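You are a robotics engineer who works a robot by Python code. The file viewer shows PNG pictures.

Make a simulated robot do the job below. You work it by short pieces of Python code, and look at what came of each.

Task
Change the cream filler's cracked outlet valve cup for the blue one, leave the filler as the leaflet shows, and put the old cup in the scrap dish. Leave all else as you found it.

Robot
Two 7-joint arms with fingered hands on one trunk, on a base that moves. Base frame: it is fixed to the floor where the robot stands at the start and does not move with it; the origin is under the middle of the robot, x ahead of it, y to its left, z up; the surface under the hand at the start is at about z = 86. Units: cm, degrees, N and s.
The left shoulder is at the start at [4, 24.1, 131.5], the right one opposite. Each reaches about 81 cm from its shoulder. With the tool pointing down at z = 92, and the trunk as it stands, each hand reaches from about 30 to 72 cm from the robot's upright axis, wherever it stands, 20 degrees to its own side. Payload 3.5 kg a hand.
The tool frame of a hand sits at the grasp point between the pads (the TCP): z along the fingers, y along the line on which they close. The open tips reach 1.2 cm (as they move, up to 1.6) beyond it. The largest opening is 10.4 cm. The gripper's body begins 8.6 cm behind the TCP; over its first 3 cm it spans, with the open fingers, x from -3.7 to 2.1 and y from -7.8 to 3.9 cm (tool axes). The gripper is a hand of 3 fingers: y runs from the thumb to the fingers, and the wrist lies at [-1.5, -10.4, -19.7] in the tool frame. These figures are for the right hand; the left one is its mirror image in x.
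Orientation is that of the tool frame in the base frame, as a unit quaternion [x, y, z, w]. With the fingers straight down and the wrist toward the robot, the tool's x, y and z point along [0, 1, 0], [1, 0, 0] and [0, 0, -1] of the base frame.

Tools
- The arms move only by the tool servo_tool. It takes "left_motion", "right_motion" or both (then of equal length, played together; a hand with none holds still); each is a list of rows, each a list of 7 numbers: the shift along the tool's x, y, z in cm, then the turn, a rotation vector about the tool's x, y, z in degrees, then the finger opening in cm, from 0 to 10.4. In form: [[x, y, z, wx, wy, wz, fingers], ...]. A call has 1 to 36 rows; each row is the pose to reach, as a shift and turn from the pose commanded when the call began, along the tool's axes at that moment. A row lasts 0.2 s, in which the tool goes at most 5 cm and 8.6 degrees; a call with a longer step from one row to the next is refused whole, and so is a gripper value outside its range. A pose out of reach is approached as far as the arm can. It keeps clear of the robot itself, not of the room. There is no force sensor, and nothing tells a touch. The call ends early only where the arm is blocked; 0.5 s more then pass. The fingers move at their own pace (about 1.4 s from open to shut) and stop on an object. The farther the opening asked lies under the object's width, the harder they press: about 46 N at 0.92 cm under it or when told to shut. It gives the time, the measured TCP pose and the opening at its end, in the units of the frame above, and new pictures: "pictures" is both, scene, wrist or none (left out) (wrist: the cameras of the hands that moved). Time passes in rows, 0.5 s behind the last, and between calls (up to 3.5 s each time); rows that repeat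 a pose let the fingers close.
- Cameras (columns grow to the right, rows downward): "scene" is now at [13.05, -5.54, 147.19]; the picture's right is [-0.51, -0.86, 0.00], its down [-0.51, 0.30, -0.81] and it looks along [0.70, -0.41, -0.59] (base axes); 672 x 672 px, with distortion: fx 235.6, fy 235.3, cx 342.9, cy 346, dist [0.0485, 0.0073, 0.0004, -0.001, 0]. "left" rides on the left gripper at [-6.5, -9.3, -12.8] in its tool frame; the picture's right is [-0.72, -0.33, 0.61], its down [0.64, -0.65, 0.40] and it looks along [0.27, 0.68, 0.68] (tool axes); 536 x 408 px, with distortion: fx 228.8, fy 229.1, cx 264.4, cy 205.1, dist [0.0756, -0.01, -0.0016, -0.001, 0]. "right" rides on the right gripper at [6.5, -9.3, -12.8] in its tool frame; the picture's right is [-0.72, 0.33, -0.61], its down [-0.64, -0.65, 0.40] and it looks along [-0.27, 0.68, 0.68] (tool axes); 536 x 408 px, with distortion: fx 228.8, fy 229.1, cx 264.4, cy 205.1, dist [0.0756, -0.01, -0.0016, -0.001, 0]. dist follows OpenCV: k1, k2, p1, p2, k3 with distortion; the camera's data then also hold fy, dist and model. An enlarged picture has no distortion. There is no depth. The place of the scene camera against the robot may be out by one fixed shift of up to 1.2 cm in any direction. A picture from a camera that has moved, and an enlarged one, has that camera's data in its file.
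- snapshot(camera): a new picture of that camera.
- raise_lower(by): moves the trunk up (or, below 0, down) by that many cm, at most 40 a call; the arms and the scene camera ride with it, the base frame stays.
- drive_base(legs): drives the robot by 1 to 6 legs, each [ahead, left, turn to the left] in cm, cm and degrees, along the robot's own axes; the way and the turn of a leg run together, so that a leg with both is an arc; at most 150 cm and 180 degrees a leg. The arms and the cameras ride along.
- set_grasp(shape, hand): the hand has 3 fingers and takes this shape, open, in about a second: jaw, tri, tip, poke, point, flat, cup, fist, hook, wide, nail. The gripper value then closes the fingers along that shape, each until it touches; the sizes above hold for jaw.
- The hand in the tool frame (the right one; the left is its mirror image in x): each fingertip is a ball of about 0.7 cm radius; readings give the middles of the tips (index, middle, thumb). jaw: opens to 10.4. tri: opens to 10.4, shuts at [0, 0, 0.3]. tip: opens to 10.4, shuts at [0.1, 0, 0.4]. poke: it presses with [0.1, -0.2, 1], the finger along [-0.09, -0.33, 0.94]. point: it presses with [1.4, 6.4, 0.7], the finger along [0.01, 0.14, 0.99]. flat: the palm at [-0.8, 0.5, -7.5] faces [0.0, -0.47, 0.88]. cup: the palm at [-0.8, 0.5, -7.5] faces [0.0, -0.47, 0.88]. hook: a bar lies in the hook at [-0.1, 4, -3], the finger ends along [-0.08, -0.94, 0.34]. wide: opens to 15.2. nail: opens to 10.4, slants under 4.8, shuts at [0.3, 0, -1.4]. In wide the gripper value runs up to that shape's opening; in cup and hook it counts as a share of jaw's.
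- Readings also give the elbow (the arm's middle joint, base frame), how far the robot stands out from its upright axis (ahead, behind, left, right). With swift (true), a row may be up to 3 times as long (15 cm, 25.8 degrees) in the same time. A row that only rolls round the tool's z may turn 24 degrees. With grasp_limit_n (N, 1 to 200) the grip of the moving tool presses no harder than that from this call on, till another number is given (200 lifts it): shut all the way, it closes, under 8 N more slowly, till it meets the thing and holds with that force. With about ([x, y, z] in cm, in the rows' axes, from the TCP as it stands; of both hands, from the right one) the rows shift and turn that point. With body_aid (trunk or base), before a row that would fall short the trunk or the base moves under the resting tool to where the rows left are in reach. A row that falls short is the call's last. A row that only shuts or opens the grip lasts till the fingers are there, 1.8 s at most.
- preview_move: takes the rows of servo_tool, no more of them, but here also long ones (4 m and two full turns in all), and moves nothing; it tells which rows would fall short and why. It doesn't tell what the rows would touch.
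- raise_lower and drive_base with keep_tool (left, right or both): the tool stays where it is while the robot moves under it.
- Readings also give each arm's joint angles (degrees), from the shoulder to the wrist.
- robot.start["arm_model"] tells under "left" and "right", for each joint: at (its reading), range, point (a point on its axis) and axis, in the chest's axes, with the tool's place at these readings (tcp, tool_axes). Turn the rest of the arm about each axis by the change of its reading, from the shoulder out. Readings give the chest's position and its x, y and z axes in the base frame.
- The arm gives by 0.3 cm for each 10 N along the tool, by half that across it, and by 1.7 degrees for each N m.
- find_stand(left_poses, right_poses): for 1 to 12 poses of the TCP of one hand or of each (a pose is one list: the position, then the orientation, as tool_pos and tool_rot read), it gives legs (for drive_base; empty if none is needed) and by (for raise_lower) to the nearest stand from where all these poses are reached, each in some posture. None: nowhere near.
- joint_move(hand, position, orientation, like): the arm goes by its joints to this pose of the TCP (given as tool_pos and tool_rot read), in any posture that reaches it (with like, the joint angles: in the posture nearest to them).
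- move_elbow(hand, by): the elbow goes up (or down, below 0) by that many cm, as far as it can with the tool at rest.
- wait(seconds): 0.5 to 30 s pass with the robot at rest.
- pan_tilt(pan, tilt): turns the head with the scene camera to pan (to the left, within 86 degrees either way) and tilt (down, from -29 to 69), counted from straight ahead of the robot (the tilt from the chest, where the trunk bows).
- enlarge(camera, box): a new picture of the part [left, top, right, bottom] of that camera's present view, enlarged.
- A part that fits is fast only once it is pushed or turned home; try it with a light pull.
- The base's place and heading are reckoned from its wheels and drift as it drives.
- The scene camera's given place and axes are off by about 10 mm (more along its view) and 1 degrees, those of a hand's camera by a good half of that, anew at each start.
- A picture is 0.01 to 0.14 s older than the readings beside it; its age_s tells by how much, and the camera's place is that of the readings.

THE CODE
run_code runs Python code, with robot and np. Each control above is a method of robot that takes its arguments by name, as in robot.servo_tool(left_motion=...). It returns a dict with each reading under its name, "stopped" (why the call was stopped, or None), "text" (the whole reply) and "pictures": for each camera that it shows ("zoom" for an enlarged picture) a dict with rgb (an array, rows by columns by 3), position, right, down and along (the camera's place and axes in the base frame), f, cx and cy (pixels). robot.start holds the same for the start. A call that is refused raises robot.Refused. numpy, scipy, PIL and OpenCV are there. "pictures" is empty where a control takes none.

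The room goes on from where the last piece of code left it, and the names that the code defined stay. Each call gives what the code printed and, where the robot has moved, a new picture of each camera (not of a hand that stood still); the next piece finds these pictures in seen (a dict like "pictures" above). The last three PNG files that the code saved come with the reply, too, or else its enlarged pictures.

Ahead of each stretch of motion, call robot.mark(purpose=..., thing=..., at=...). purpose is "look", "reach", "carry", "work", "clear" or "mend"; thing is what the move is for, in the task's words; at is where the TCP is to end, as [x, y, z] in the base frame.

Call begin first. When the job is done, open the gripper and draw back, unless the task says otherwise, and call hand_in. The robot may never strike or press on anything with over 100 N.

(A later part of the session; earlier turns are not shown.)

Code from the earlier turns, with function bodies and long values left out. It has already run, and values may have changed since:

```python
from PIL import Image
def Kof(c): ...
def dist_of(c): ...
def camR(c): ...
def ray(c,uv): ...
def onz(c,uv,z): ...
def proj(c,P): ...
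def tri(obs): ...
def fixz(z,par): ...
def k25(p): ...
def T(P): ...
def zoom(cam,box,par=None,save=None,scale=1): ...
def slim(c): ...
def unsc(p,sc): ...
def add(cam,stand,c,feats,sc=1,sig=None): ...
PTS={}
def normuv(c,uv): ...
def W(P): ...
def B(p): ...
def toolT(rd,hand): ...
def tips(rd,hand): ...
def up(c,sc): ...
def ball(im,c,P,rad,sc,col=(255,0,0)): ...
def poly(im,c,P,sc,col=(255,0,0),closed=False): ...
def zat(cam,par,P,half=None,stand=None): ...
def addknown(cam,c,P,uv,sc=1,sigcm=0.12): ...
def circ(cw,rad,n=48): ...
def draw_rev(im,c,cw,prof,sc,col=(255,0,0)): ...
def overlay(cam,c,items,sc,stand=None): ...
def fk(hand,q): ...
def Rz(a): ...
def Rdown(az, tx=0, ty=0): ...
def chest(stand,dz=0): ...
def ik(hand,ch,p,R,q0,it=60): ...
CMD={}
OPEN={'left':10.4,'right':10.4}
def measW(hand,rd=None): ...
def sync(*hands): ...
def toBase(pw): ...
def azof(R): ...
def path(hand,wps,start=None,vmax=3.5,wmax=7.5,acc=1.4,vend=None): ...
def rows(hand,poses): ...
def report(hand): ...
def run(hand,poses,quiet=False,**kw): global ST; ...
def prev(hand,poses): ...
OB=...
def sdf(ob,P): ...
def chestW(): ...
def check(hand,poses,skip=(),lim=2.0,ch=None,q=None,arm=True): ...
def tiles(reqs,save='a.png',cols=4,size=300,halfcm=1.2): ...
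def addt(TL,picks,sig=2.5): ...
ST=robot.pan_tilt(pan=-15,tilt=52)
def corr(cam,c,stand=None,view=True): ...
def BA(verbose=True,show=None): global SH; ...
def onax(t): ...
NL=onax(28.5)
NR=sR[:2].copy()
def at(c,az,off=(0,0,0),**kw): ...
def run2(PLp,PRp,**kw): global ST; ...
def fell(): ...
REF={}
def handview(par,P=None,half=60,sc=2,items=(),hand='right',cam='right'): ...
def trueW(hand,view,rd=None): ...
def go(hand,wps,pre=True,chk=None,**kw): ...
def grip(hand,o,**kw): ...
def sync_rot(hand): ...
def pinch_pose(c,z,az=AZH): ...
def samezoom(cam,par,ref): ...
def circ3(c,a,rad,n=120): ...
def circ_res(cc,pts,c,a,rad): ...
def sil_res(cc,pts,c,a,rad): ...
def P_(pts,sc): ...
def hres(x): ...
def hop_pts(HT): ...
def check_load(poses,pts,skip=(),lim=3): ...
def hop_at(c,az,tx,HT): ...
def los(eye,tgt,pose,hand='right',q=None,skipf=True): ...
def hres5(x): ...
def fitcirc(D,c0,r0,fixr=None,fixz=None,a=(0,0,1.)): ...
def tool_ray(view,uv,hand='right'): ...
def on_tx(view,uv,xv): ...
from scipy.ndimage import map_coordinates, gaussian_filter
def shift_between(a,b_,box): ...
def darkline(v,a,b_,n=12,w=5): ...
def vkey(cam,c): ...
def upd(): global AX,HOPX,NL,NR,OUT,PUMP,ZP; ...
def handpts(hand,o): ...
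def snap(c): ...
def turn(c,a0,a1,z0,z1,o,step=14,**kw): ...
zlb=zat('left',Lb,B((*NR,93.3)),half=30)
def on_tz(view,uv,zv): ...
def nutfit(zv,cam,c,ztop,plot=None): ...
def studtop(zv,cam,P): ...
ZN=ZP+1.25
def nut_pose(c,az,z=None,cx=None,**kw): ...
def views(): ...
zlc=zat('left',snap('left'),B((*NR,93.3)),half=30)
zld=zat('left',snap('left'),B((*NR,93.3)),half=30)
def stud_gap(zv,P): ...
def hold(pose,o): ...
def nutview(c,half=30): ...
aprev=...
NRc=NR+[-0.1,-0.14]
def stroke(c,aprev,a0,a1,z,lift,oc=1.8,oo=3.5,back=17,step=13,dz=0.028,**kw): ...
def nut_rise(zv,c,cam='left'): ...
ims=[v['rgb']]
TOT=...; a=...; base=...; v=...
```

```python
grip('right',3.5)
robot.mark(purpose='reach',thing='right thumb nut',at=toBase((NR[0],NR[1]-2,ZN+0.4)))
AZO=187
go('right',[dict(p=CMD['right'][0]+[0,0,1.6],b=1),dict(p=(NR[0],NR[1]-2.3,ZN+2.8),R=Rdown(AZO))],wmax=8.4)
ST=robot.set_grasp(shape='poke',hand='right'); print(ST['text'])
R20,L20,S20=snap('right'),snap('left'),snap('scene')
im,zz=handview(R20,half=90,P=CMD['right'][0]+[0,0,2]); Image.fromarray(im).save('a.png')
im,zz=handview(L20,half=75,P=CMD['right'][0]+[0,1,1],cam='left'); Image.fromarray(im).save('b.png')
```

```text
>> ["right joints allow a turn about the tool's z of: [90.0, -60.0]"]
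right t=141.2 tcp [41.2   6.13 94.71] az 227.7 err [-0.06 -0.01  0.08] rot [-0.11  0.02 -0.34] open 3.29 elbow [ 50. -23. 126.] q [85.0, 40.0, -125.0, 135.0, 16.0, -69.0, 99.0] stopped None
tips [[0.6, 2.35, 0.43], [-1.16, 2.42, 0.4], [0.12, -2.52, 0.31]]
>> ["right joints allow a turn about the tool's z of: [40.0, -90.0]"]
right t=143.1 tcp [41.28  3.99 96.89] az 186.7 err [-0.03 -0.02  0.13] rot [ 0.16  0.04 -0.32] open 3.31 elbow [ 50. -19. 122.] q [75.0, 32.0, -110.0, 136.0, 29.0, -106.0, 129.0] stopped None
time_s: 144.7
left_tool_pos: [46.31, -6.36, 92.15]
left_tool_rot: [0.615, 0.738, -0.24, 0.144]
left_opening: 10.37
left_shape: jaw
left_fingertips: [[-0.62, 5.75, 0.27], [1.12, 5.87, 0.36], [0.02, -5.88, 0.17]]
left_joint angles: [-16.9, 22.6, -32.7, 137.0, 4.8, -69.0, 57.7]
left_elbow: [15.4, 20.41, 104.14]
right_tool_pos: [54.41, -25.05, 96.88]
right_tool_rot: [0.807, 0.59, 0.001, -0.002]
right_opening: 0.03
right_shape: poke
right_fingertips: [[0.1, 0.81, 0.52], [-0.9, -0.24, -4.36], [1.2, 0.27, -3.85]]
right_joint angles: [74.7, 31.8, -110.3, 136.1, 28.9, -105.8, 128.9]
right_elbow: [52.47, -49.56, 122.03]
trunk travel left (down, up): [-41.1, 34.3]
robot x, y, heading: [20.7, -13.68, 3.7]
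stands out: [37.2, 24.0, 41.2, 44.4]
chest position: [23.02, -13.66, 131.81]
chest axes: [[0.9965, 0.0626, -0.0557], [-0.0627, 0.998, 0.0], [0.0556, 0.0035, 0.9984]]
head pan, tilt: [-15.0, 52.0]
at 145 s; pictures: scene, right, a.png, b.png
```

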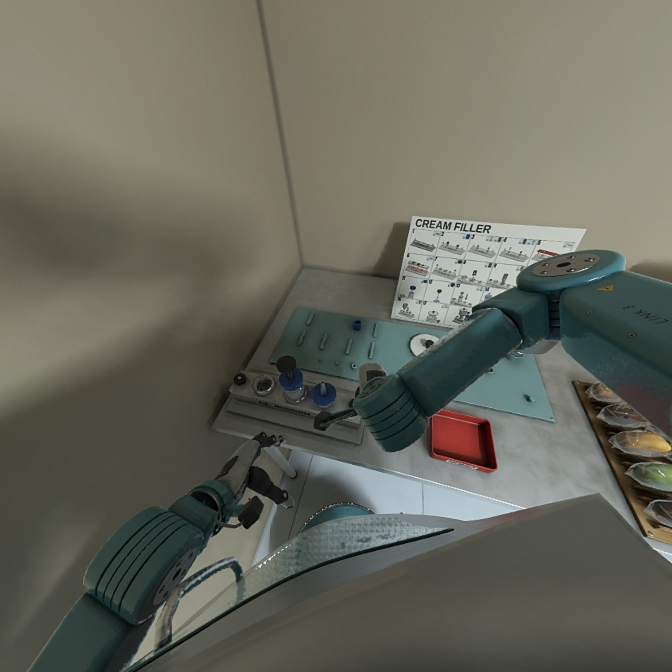

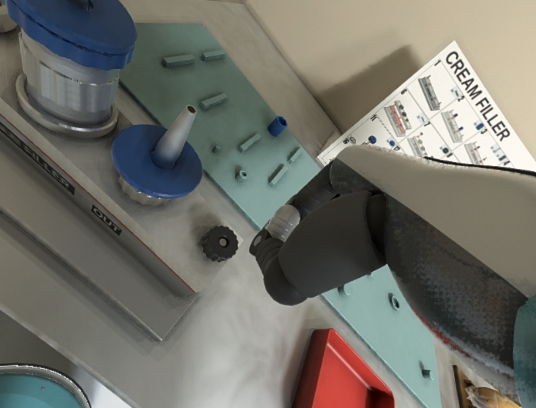

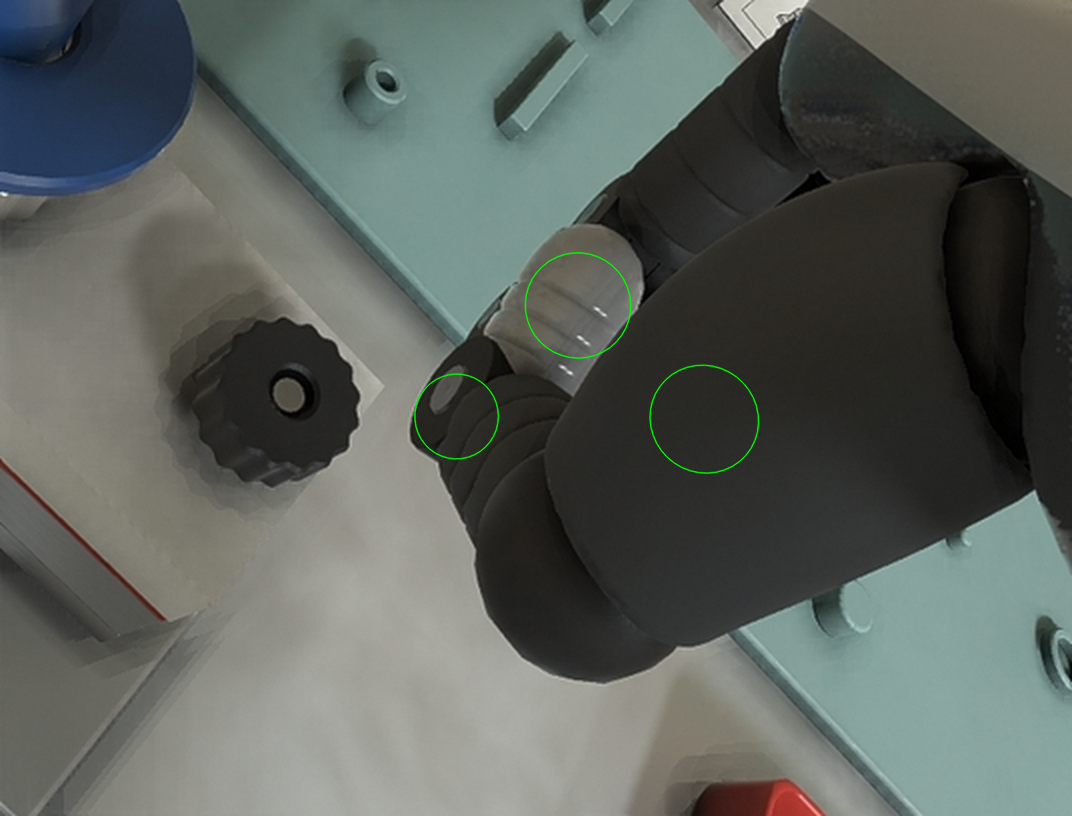

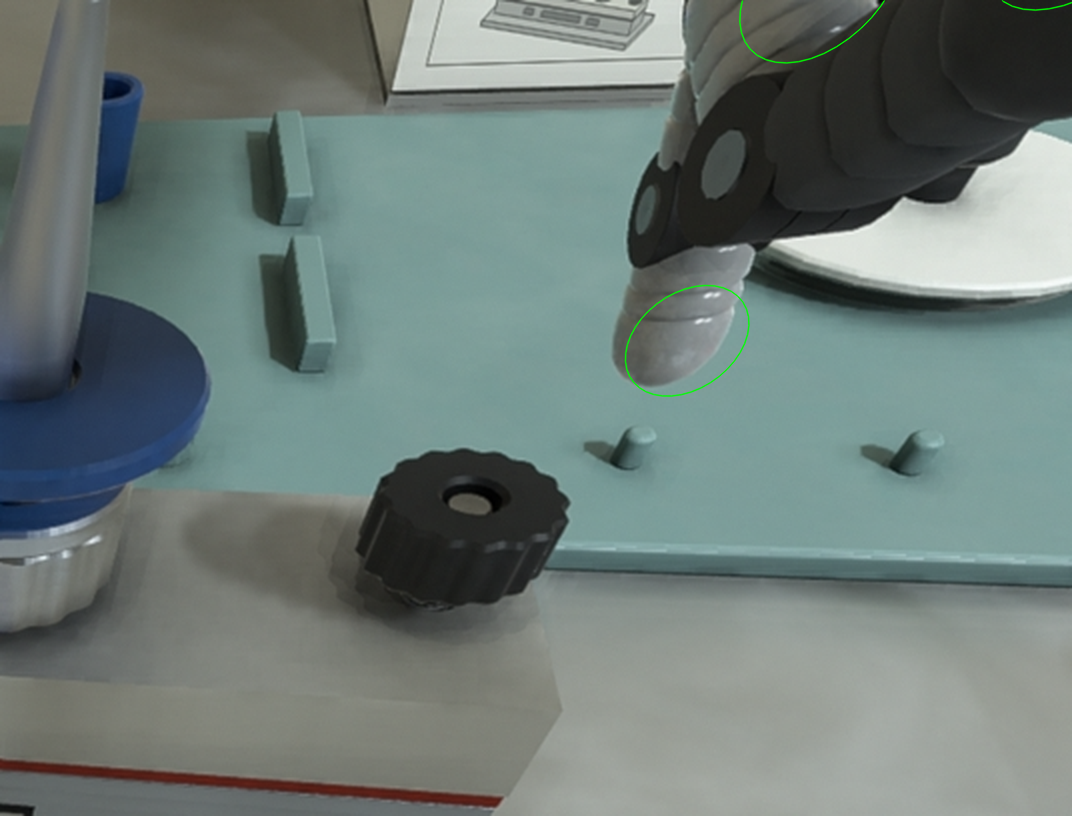

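```python
def nut_rise(c,view=None,show=False):
    view=view or snap('left'); zv=zat('left',view,B((c[0]-0.7,c[1],93.2)),half=42)
    cc=corr('left',zv); rgb=zv['rgb'].astype(float); g=gaussian_filter(rgb.mean(2),0.7); eye=W(cc['position']); a0=np.arctan2(c[1]-eye[1],c[0]-eye[0])
    red=gaussian_filter(rgb[...,0]-rgb[...,1],0.7); zz=np.linspace(-0.4,0.4,81); ref=[]
    for t in np.linspace(-1,1,9):
        e=np.array(c)+AX*t+np.array([-AX[1],AX[0]])*2.8
        pr=map_coordinates(red,proj(cc,B(np.c_[e[0]+0*zz,e[1]+0*zz,ZP-1.27+zz]))[:,::-1].T,order=1); pr=np.maximum(pr-0.5*pr.max(),0); ref.append((pr*zz).sum()/pr.sum())
    zz=np.linspace(2.3,-0.3,261); out=[]
    for t in a0+np.radians(np.linspace(-5,40,46)):
        pr=map_coordinates(g,proj(cc,B(np.c_[c[0]+1.36*np.cos(t)+0*zz,c[1]+1.36*np.sin(t)+0*zz,ZP+1.3+zz]))[:,::-1].T,order=1,mode='nearest')
        d=np.gradient(gaussian_filter(pr,2)); k=np.argmax(d<0.5*d.min()); k+=d[k:k+8].argmin(); out.append(zz[k])
    return round(float(np.median(out)-np.median(ref)),2),zv
rs,zv=nut_rise(NR,L20); print(rs)
def handpts_poke():
    P=[]
    def seg(a,b,ra,rb,tag,n=4):
        for t in np.linspace(0,1,n): P.append((np.array(a)*(1-t)+np.array(b)*t,ra*(1-t)+rb*t,tag))
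    seg((0.1,0.8,0.5),(0.3,1.7,-1),.7,.8,'tip',3);seg((0.3,1.7,-1),(0.5,2.9,-3.2),.8,.9,'fing');seg((0.5,2.9,-3.2),(0.6,2.7,-7.5),.9,1.3,'fing')
    seg((-1,2.5,-3),(-1,2.7,-7.5),1,1.3,'mid');seg((-1,2.5,-3),(-.9,0,-3),1,.9,'mid')
    seg((1.2,0.27,-3.85),(1.0,-1.5,-2.1),.8,1.1,'thumb',3);seg((1,-1.5,-2.1),(0.3,-3.9,-5),1.1,1.5,'thumb');seg((0.3,-3.9,-5),(0,-4,-9),1.7,2.6,'thumb')
    seg((-0.7,1.2,-10),(-1,-5.5,-13),2.7,3.3,'palm');seg((-1,-5.5,-13),(-1.5,-10.4,-19.7),3.5,5.3,'wrist');seg((6.5,-9.3,-12.8),(7.0,-10.5,-14.0),1.5,2.0,'cam',2)
    return np.array([p[0] for p in P]),np.array([p[1] for p in P]),[p[2] for p in P]
_hp=handpts
def handpts(hand,o): return handpts_poke() if ST[hand+'_shape']=='poke' else _hp(hand,o)
TIP=np.array([0.1,0.81,0.52])
def orbit(c,az,tx,th0,th1,z0,z1,rad=1.9,egg=0.12,step=24,r0=None,r1=None,ease=True,ty=0):
    n=int(np.ceil(abs(th1-th0)/step)); R=Rdown(az,tx=tx,ty=ty); out=[]
    for i in range(1,n+1):
        th=th0+(th1-th0)*i/n; rr=rad+egg*max(0,np.cos(np.radians(th-az)))**2
        if r0 is not None and i<3: rr+=(r0-rad)*(1-i/3)
        if r1 is not None and i>n-2: rr+=(r1-rad)*(i-n+2)/2
        p=np.array([c[0]+rr*np.cos(np.radians(th)),c[1]+rr*np.sin(np.radians(th)),z0+(z1-z0)*i/n]); out.append((p-R@TIP,R,OPEN['right']))
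    return out
def tip_at(c,th,rr,z,az,tx,ty=0): return at((c[0]+rr*np.cos(np.radians(th)),c[1]+rr*np.sin(np.radians(th)),z),az,TIP,tx=tx,ty=ty)
sync('right'); OPEN['right']=0
zb_=ZP+1.3+0.42-0.35
OB['nutR']=('c',*NR,1.4,92,ZP+1.72)
P=path('right',[tip_at(NRc,270,2.5,zb_,AZO,-6)]); P+=orbit(NRc,AZO,-6,270,630,zb_,zb_+0.15,r0=2.5)
check('right',P); r=prev('right',P)
for az in (200,210,220,230,240):
  for tx in (0,-8):
    print(az,tx,end=' '); check('right',orbit(NL,az,tx,270,630,ZP+0.95,ZP+1),skip=('nutL',),q=np.array([60,-8,-78,63,36,-55,29.]),lim=1.5)
```

```text
code72:8: RuntimeWarning: invalid value encountered in scalar divide
  pr=map_coordinates(red,proj(cc,B(np.c_[e[0]+0*zz,e[1]+0*zz,ZP-1.27+zz]))[:,::-1].T,order=1); pr=np.maximum(pr-0.5*pr.max(),0); ref.append((pr*zz).sum()/pr.sum())
nan
18 rows; clearances {'nutR': (-0.38, 'tip', 8), 'body': (0.75, 'tip', 4), 'disc': (1.44, 'fing', 10)} ik err 0.02 end q [76.0, 24.0, -121.0, 134.0, 23.0, -110.0, 139.0]
18 rows; right hand would fall short: row 13, 14, 15, 16, 17 (row 13: the arm would meet the robot's body; short by 0.6 cm and 0.0 degrees; another posture of the arm reaches the last pose; with body_aid the robot looks for a place from which the rows are in reach)
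right fingertips at the last pose, as now bent (base frame): [[54.5, -24.8, 94.2], [52.7, -25.2, 99.0], [53.8, -23.5, 98.4]]
200 0 15 rows; clearances {'neck': (1.19, 'tip', 14), 'body': (0.31, 'tip', 0), 'wall': (-0.65, 'cam', 7)} ik err 0.02 end q [54.0, -12.0, -77.0, 70.0, 10.0, -89.0, 83.0]
200 -8 15 rows; clearances {'neck': (1.19, 'tip', 14), 'body': (0.31, 'tip', 0), 'wall': (0.0, 'cam', 6)} ik err 0.02 end q [49.0, -12.0, -78.0, 73.0, -2.0, -90.0, 84.0]
210 0 15 rows; clearances {'neck': (1.18, 'tip', 14), 'body': (0.31, 'tip', 0), 'wall': (1.29, 'fing', 7)} ik err 0.02 end q [53.0, -8.0, -76.0, 75.0, 11.0, -85.0, 74.0]
210 -8 15 rows; clearances {'neck': (1.17, 'tip', 14), 'body': (0.31, 'tip', 0)} ik err 0.02 end q [50.0, -7.0, -78.0, 79.0, 0.0, -85.0, 77.0]
220 0 15 rows; clearances {'neck': (1.15, 'tip', 14), 'body': (0.31, 'tip', 0), 'wall': (1.07, 'fing', 7)} ik err 0.02 end q [54.0, -4.0, -77.0, 78.0, 15.0, -79.0, 66.0]
220 -8 15 rows; clearances {'neck': (1.15, 'tip', 14), 'body': (0.31, 'tip', 0)} ik err 0.02 end q [50.0, -3.0, -78.0, 83.0, 4.0, -78.0, 70.0]
230 0 15 rows; clearances {'neck': (1.13, 'tip', 14), 'knob': (1.02, 'wrist', 0), 'body': (0.31, 'tip', 0), 'wall': (0.9, 'fing', 7)} ik err 0.02 end q [55.0, -1.0, -77.0, 80.0, 20.0, -73.0, 57.0]
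230 -8 15 rows; clearances {'neck': (1.13, 'tip', 14), 'knob': (-0.09, 'wrist', 1), 'body': (0.31, 'tip', 0)} ik err 0.02 end q [51.0, 2.0, -78.0, 86.0, 9.0, -70.0, 61.0]
240 0 15 rows; clearances {'neck': (1.11, 'tip', 14), 'knob': (0.2, 'wrist', 0), 'body': (0.31, 'tip', 0), 'wall': (0.78, 'fing', 7)} ik err 0.02 end q [56.0, 2.0, -78.0, 81.0, 26.0, -67.0, 47.0]
240 -8 15 rows; clearances {'neck': (0.98, 'thumb', 0), 'knob': (-1.45, 'wrist', 0), 'body': (0.31, 'tip', 0)} ik err 0.02 end q [53.0, 5.0, -78.0, 87.0, 15.0, -63.0, 52.0]
at 145 s; pictures: scene, 422_zoom.png
```

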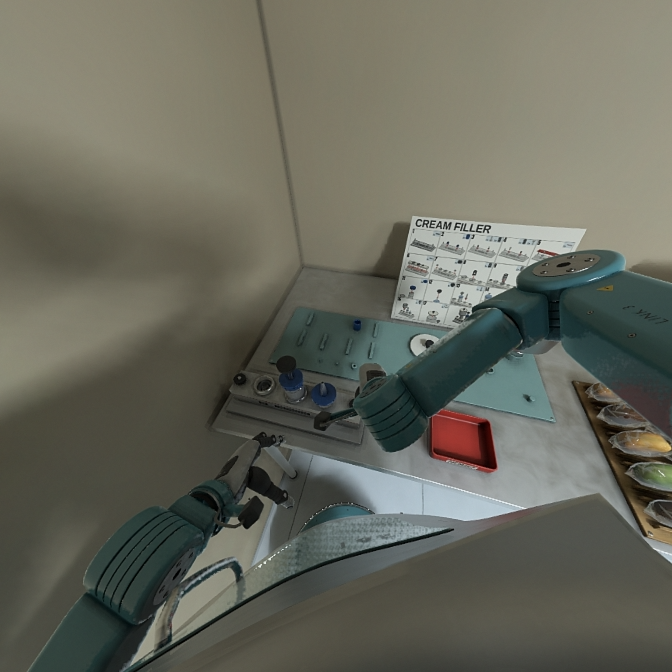

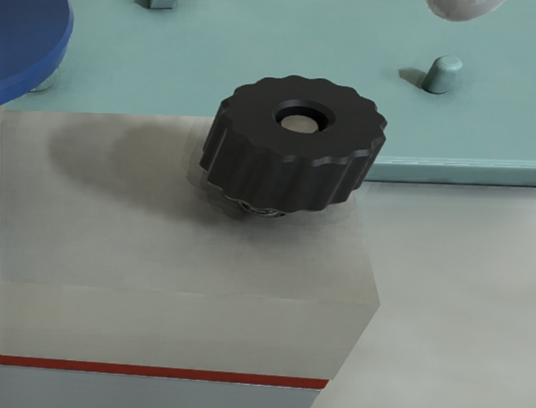

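```python
def nut_rise(c,view=None):
    view=view or snap('left'); zv=zat('left',view,B((c[0]-0.7,c[1],93.2)),half=46)
    cc=corr('left',zv); rgb=zv['rgb'].astype(float); g=gaussian_filter(rgb.mean(2),0.7); eye=W(cc['position']); a0=np.arctan2(c[1]-eye[1],c[0]-eye[0])
    red=gaussian_filter(rgb[...,0]-rgb[...,1],0.7); zz=np.linspace(-0.5,0.5,101); ref=[]
    for t in np.linspace(-1,1,9):
        e=np.array(c)+AX*t+np.array([-AX[1],AX[0]])*2.8
        pr=map_coordinates(red,proj(cc,B(np.c_[e[0]+0*zz,e[1]+0*zz,ZP-1.5+zz]))[:,::-1].T,order=1)
        if pr.max()>20: pr=np.maximum(pr-0.5*pr.max(),0); ref.append((pr*zz).sum()/pr.sum())
    zz=np.linspace(2.3,-0.3,261); out=[]
    for t in a0+np.radians(np.linspace(-5,40,46)):
        pr=map_coordinates(g,proj(cc,B(np.c_[c[0]+1.36*np.cos(t)+0*zz,c[1]+1.36*np.sin(t)+0*zz,ZP+1.3+zz]))[:,::-1].T,order=1,mode='nearest')
        d=np.gradient(gaussian_filter(pr,2)); k=np.argmax(d<0.5*d.min()); k+=d[k:k+8].argmin(); out.append(zz[k])
    return round(float(np.median(out)),2),(round(float(np.median(ref)),2) if ref else None),zv
print(nut_rise(NR,L20)[:2],nut_rise(NL,L20)[:2])
for az,tx in ((187,0),(200,0),(205,-4),(212,-4),(215,-6)):
    P=path('right',[tip_at(NRc,270,2.5,zb_,az,tx)]); P+=orbit(NRc,az,tx,270,630,zb_,zb_+0.15,r0=2.5)
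    print(az,tx); check('right',P); print(robot.preview_move(right_motion=rows('right',P))['text'].split('\n')[0])
zz=zat('left',L20,B((*NR,93.3)),half=24); im=up(zz,2).astype(float); Image.fromarray(np.clip((im/255)**0.6*290,0,255).astype(np.uint8)).save('a.png')
```

```text
(0.44, -0.43) (0.08, -0.46)
187 0
18 rows; clearances {'nutR': (-0.38, 'tip', 8), 'body': (0.75, 'tip', 4), 'disc': (1.42, 'fing', 10)} ik err 0.02 end q [72.0, 30.0, -113.0, 134.0, 26.0, -105.0, 131.0]
every row is in reach
200 0
19 rows; clearances {'nutR': (-0.38, 'tip', 9), 'body': (0.75, 'tip', 5), 'disc': (1.13, 'fing', 11)} ik err 0.02 end q [76.0, 34.0, -118.0, 137.0, 20.0, -96.0, 122.0]
every row is in reach
205 -4
20 rows; clearances {'nutR': (-0.38, 'tip', 10), 'body': (0.75, 'tip', 6), 'disc': (1.11, 'fing', 12)} ik err 0.02 end q [77.0, 34.0, -123.0, 138.0, 12.0, -95.0, 121.0]
every row is in reach
212 -4
21 rows; clearances {'nutR': (-0.38, 'tip', 11), 'body': (0.75, 'tip', 7), 'disc': (0.99, 'fing', 13), 'union': (1.99, 'fing', 13)} ik err 0.02 end q [79.0, 37.0, -126.0, 139.0, 9.0, -89.0, 116.0]
every row is in reach
215 -6
21 rows; clearances {'nutR': (-0.38, 'tip', 11), 'body': (0.75, 'tip', 7), 'disc': (1.02, 'fing', 13)} ik err 0.02 end q [80.0, 38.0, -128.0, 140.0, 5.0, -87.0, 115.0]
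every row is in reach
at 145 s; pictures: scene, a.png
```

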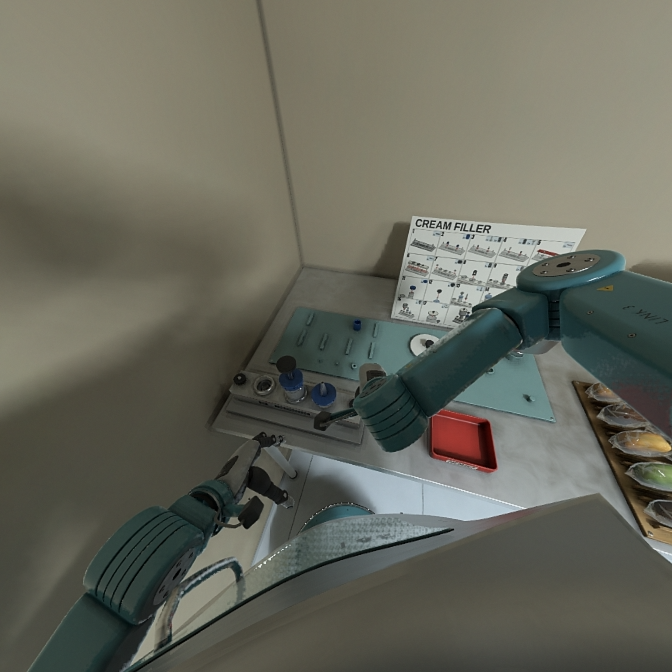

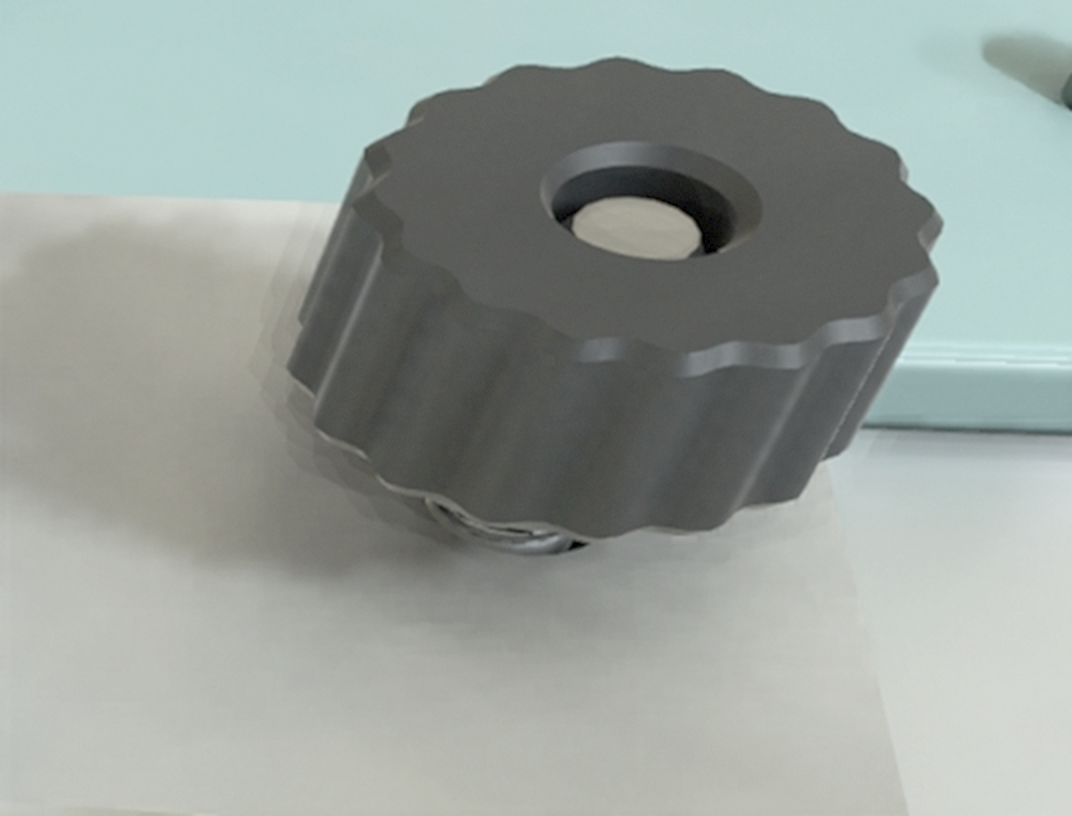

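```python
AZO,TXO=203,-3
robot.mark(purpose='work',thing='right thumb nut',at=toBase((NR[0],NR[1]-2,zb_+0.5)))
P=path('right',[tip_at(NRc,270,2.5,zb_,AZO,TXO)],vend=0.6); P+=orbit(NRc,AZO,TXO,270,630,zb_,zb_+0.12,r0=2.5)
run('right',P); print(fell(),ST['right_fingertips'])
a,ref,zv=nut_rise(NR); print(a,ref); Image.fromarray(up(zv,2)).save('a.png')
```

```text
>> ["right joints allow a turn about the tool's z of: [50.0, -80.0]"]
right t=149.0 tcp [40.57  3.94 94.57] az 202.9 err [ 0.09  0.1  -0.11] rot [-0.12 -0.23 -0.13] open 0.03 elbow [ 50. -20. 122.] q [76.0, 34.0, -121.0, 138.0, 15.0, -96.0, 121.0] stopped None
[] [[0.28, -0.11, 0.29], [-0.95, -0.41, -4.68], [0.62, -0.25, -4.12]]
0.49 -0.43
at 149 s; pictures: scene, right, a.png
```

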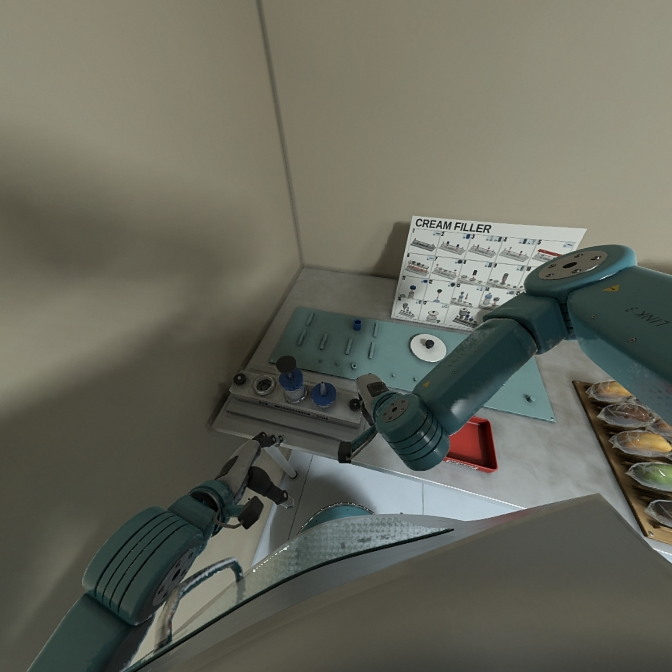

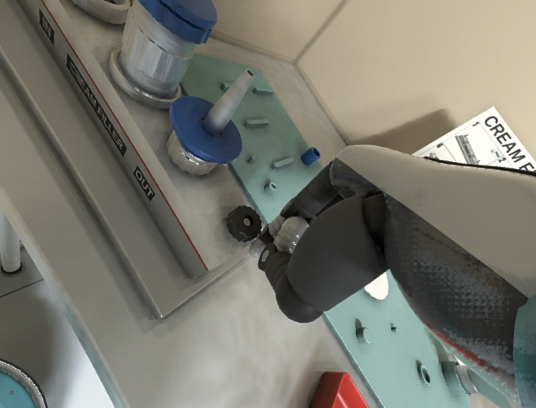

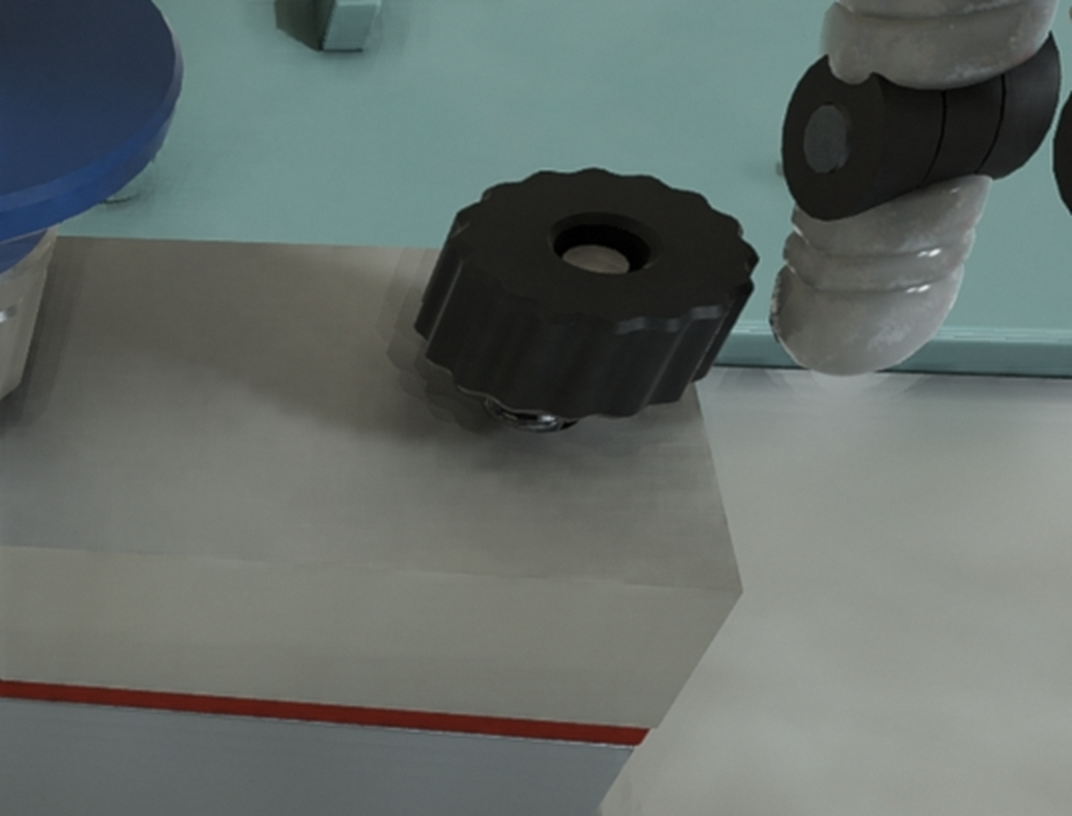

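```python
TIP=np.array([0.22,-0.06,0.31]); zb_=ZP+1.3+(a-0.05)-0.35
P=path('right',[tip_at(NRc,265,2.3,zb_,AZO,TXO)],vend=0.6); P+=orbit(NRc,AZO,TXO,265,630,zb_,zb_+0.12,r0=2.3)
print(robot.preview_move(right_motion=rows('right',P))['text'].split('\n')[0])
run('right',P); print(fell(),ST['right_fingertips'])
a,ref,zv=nut_rise(NR); print(a,ref); Image.fromarray(up(zv,2)).save('a.png')
Rv=snap('right'); im,zz=handview(Rv,half=50,P=(*NR,ZP+1.5)); Image.fromarray(im).save('b.png')
```

```text
every row is in reach
>> ["right joints allow a turn about the tool's z of: [60.0, -80.0]"]
right t=153.1 tcp [41.4   3.94 94.63] az 202.9 err [ 0.07 -0.13  0.09] rot [-0.12 -0.23 -0.13] open 0.03 elbow [ 50. -20. 123.] q [78.0, 34.0, -122.0, 137.0, 15.0, -94.0, 121.0] stopped None
[] [[0.15, 0.25, 0.44], [-0.95, -0.41, -4.68], [0.62, -0.25, -4.12]]
0.53 -0.43
at 153 s; pictures: scene, right, a.png, b.png
```

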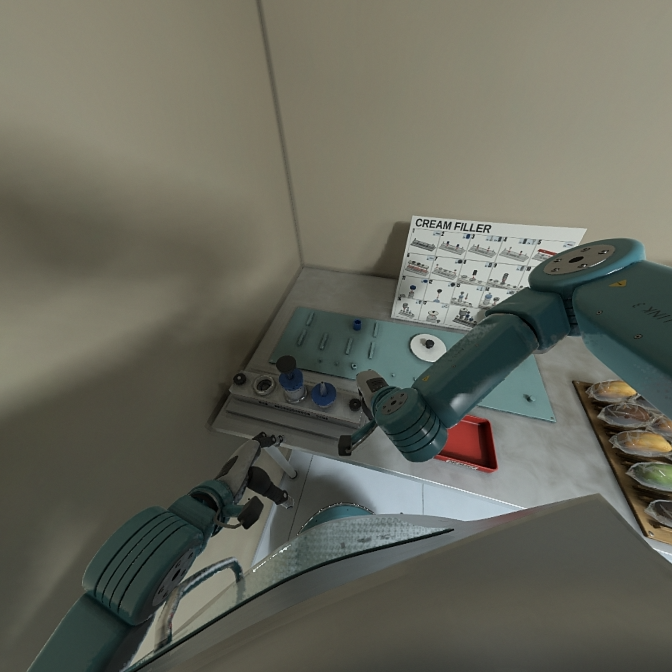

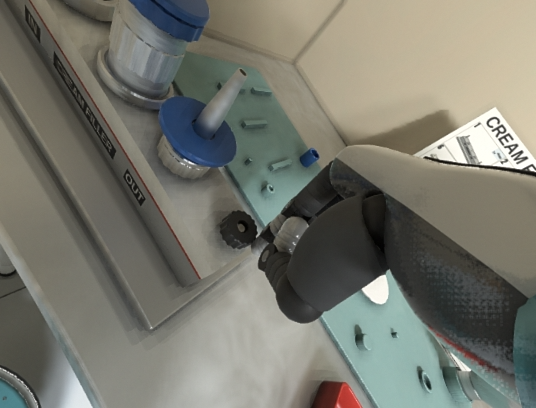

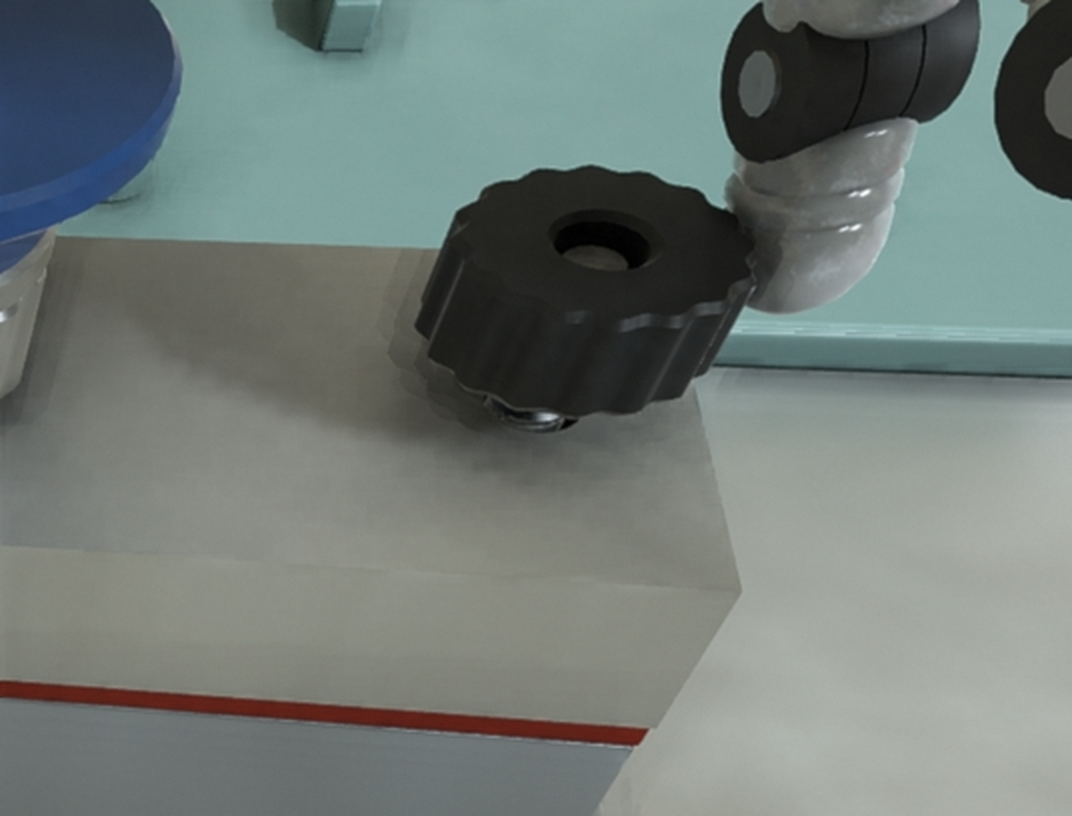

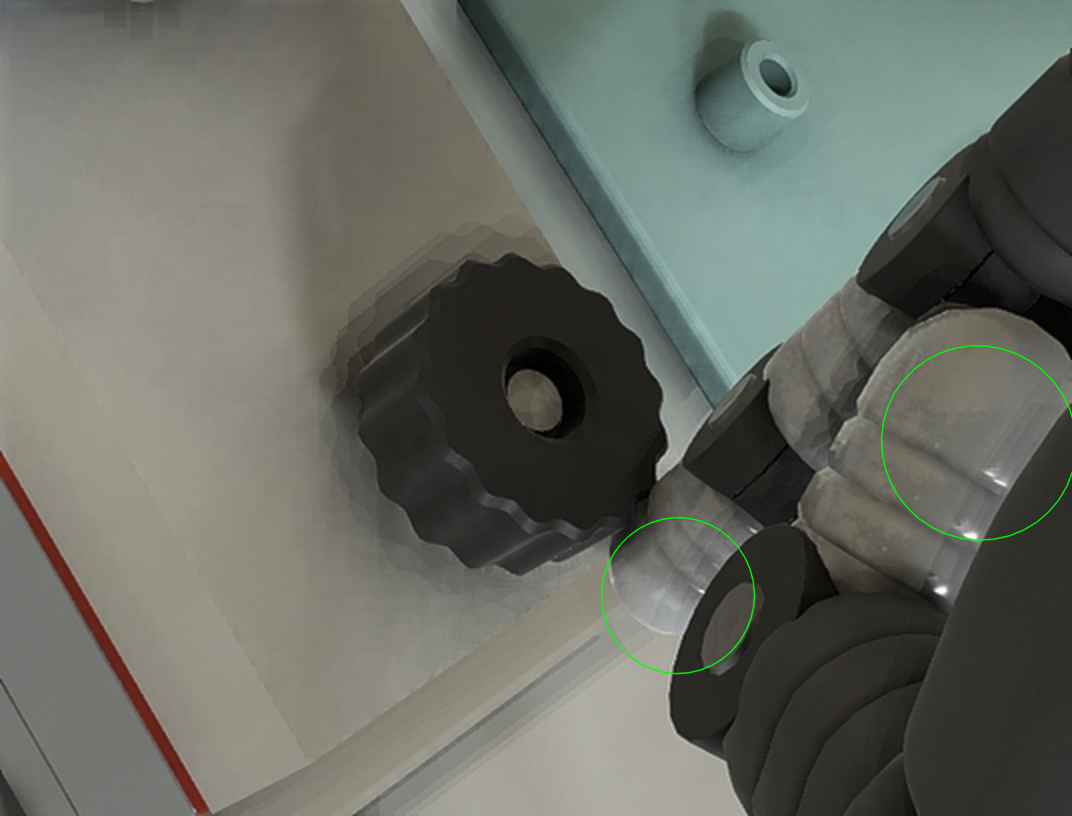

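```python
TIP=np.array([0.2,0.1,0.36]); zb_=ZP+1.3+(a-0.05)-0.38
P=orbit(NRc,AZO,TXO,270,630,zb_,zb_+0.12,rad=1.55,egg=0.05,r0=1.9)
run('right',P); print(fell(),ST['right_fingertips'])
a,ref,zv=nut_rise(NR); print(a,ref); Image.fromarray(up(zv,2)).save('a.png')
```

```text
>> ["right joints allow a turn about the tool's z of: [60.0, -80.0]"]
right t=156.6 tcp [41.14  4.19 94.59] az 203.0 err [-0.04 -0.2   0.  ] rot [-0.29 -0.04 -0.05] open 0.03 elbow [ 50. -20. 123.] q [78.0, 33.0, -122.0, 137.0, 16.0, -94.0, 122.0] stopped None
[] [[0.36, -0.33, 0.19], [-0.95, -0.41, -4.68], [0.58, -0.4, -4.12]]
0.64 -0.42
at 157 s; pictures: scene, right, a.png
```

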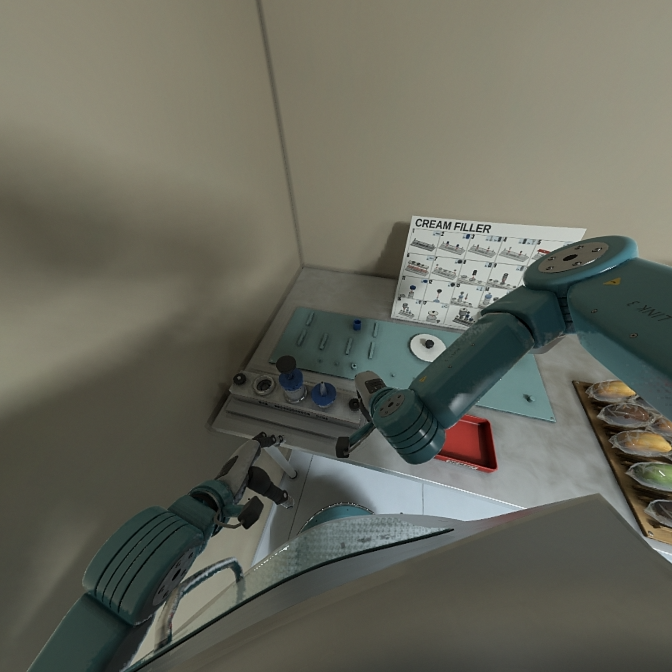

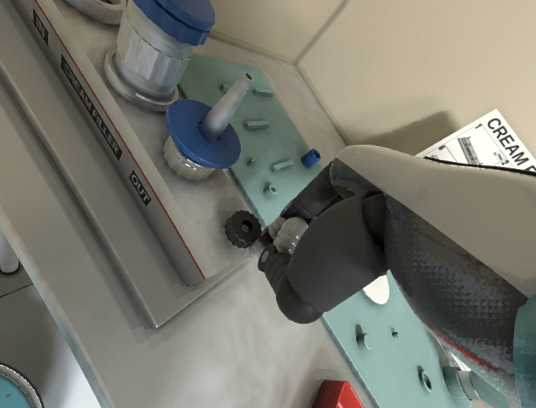

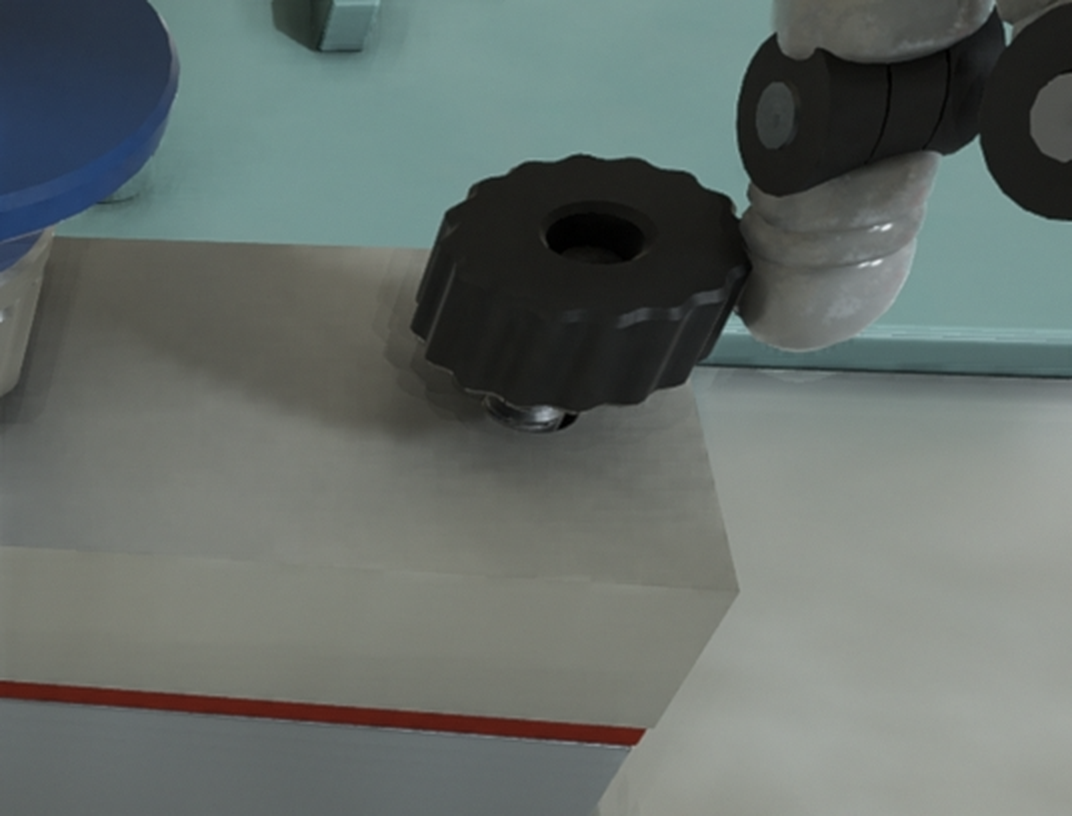

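```python
ims=[]
for n in (2,1,1):
    zb_=ZP+1.3+(a-0.05)-0.38
    P=orbit(NRc,AZO,TXO,270,270+360*n,zb_,zb_+0.12*n,rad=1.55,egg=0.05)
    if not run('right',P) or fell(): break
    a0=a; a,ref,zv=nut_rise(NR); print(n,a,ref,ST['right_fingertips'][0]); ims.append(zv['rgb'])
    if a-a0<0.04*n or a>1.0: break
while len(ims)%2: ims.append(ims[0]*0)
Image.fromarray(np.vstack([np.hstack(ims[i:i+2]) for i in range(0,len(ims),2)])).save('a.png')
```

```text
>> ["right joints allow a turn about the tool's z of: [50.0, -80.0]"]
right t=163.1 tcp [41.04  4.22 94.64] az 203.0 err [-0.14 -0.17 -0.18] rot [-0.23 -0.19  0.03] open 0.03 elbow [ 50. -20. 124.] q [79.0, 33.0, -123.0, 137.0, 17.0, -95.0, 122.0] stopped None
2 0.57 -0.42 [0.24, -0.3, 0.14]
at 163 s; pictures: scene, a.png
```

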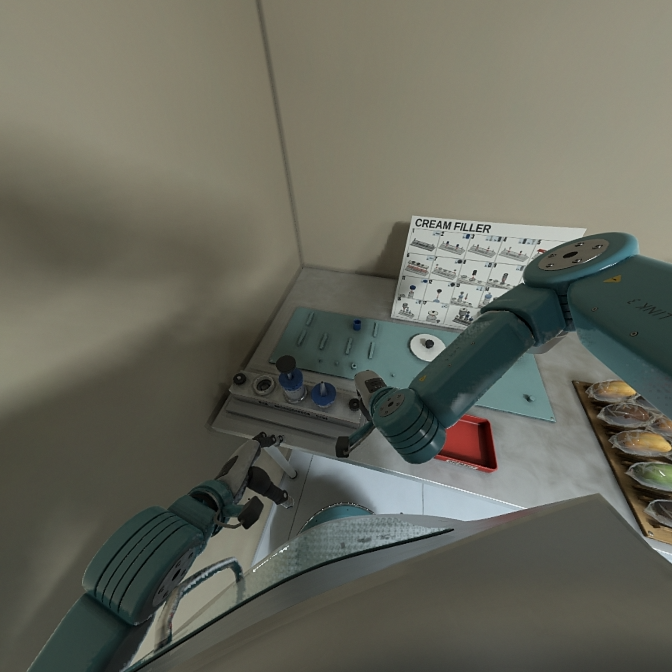

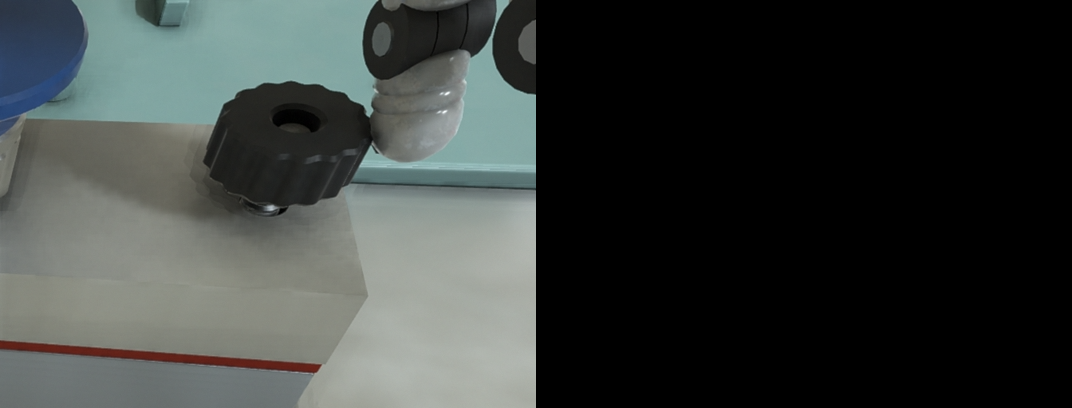

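```python
robot.mark(purpose='reach',thing='right thumb nut',at=toBase((*NRc,ZN+0.5)))
p0=CMD['right'][0]
go('right',[dict(p=p0+[0,-0.6,0.3],b=0.4),dict(p=(NRc[0],NRc[1]-0.5,ZN+3.2),R=Rdown(200))])
ST=robot.set_grasp(shape='jaw',hand='right'); OPEN['right']=10.4; sync('right'); print(ST['right_fingertips'])
CX=0.0
p0,R0_=CMD['right']; w=nut_pose(NRc,200,ZN+2.4)
P=[(p0+(w['p']-p0)*t,w['R'],3.8) for t in (0.25,0.5,0.75,1.0)]
OPEN['right']=3.8; P+=path('right',[dict(**nut_pose(NRc,200,ZN+0.47))],start=P[-1],vmax=0.8)
run('right',P)
grip('right',1.85)
robot.mark(purpose='carry',thing='right thumb nut',at=toBase(W(PTS['N2'])+[0,0,0.4]))
p0=CMD['right'][0]
go('right',[dict(p=p0+[0,0,0.5])],vmax=0.3)
a,ref,zv=nut_rise(NR); print(a,ST['right_fingertips']); Image.fromarray(up(zv,2)).save('a.png')
```

```text
>> ["right joints allow a turn about the tool's z of: [60.0, -80.0]"]
right t=164.2 tcp [41.33  5.71 97.08] az 200.0 err [ 0.12  0.04 -0.08] rot [-0.3  -0.12  0.04] open 0.03 elbow [ 50. -18. 125.] q [81.0, 32.0, -116.0, 137.0, 27.0, -96.0, 121.0] stopped None
[[0.47, 5.2, 0.49], [-1.09, 5.17, 0.56], [0.01, -5.54, 0.3]]
>> ["right joints allow a turn about the tool's z of: [60.0, -80.0]"]
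right t=167.2 tcp [41.18  6.17 94.54] az 199.9 err [-0.03 -0.    0.11] rot [ 0.21 -0.09 -0.12] open 3.72 elbow [ 50. -18. 123.] q [78.0, 30.0, -118.0, 133.0, 23.0, -94.0, 122.0] stopped None
>> ["right joints allow a turn about the tool's z of: [60.0, -80.0]"]
right t=168.5 tcp [41.08  5.98 94.46] az 199.9 err [-0.13 -0.19  0.03] rot [ 0.15  0.06 -0.12] open 2.1 elbow [ 50. -18. 123.] q [78.0, 30.0, -118.0, 133.0, 23.0, -94.0, 122.0] stopped None
tips [[0.49, 1.75, 0.34], [-1.15, 1.54, 0.33], [-0.12, -1.7, 0.2]]
>> ["right joints allow a turn about the tool's z of: [60.0, -80.0]"]
right t=169.4 tcp [41.11  6.24 95.04] az 199.9 err [-0.1   0.07  0.11] rot [ 0.21 -0.09 -0.12] open 2.23 elbow [ 50. -18. 123.] q [79.0, 30.0, -118.0, 134.0, 24.0, -94.0, 122.0] stopped None
1.2 [[0.63, 1.79, 0.42], [-1.15, 1.57, 0.25], [-0.02, -1.74, 0.15]]
at 169 s; pictures: scene, right, a.png
```

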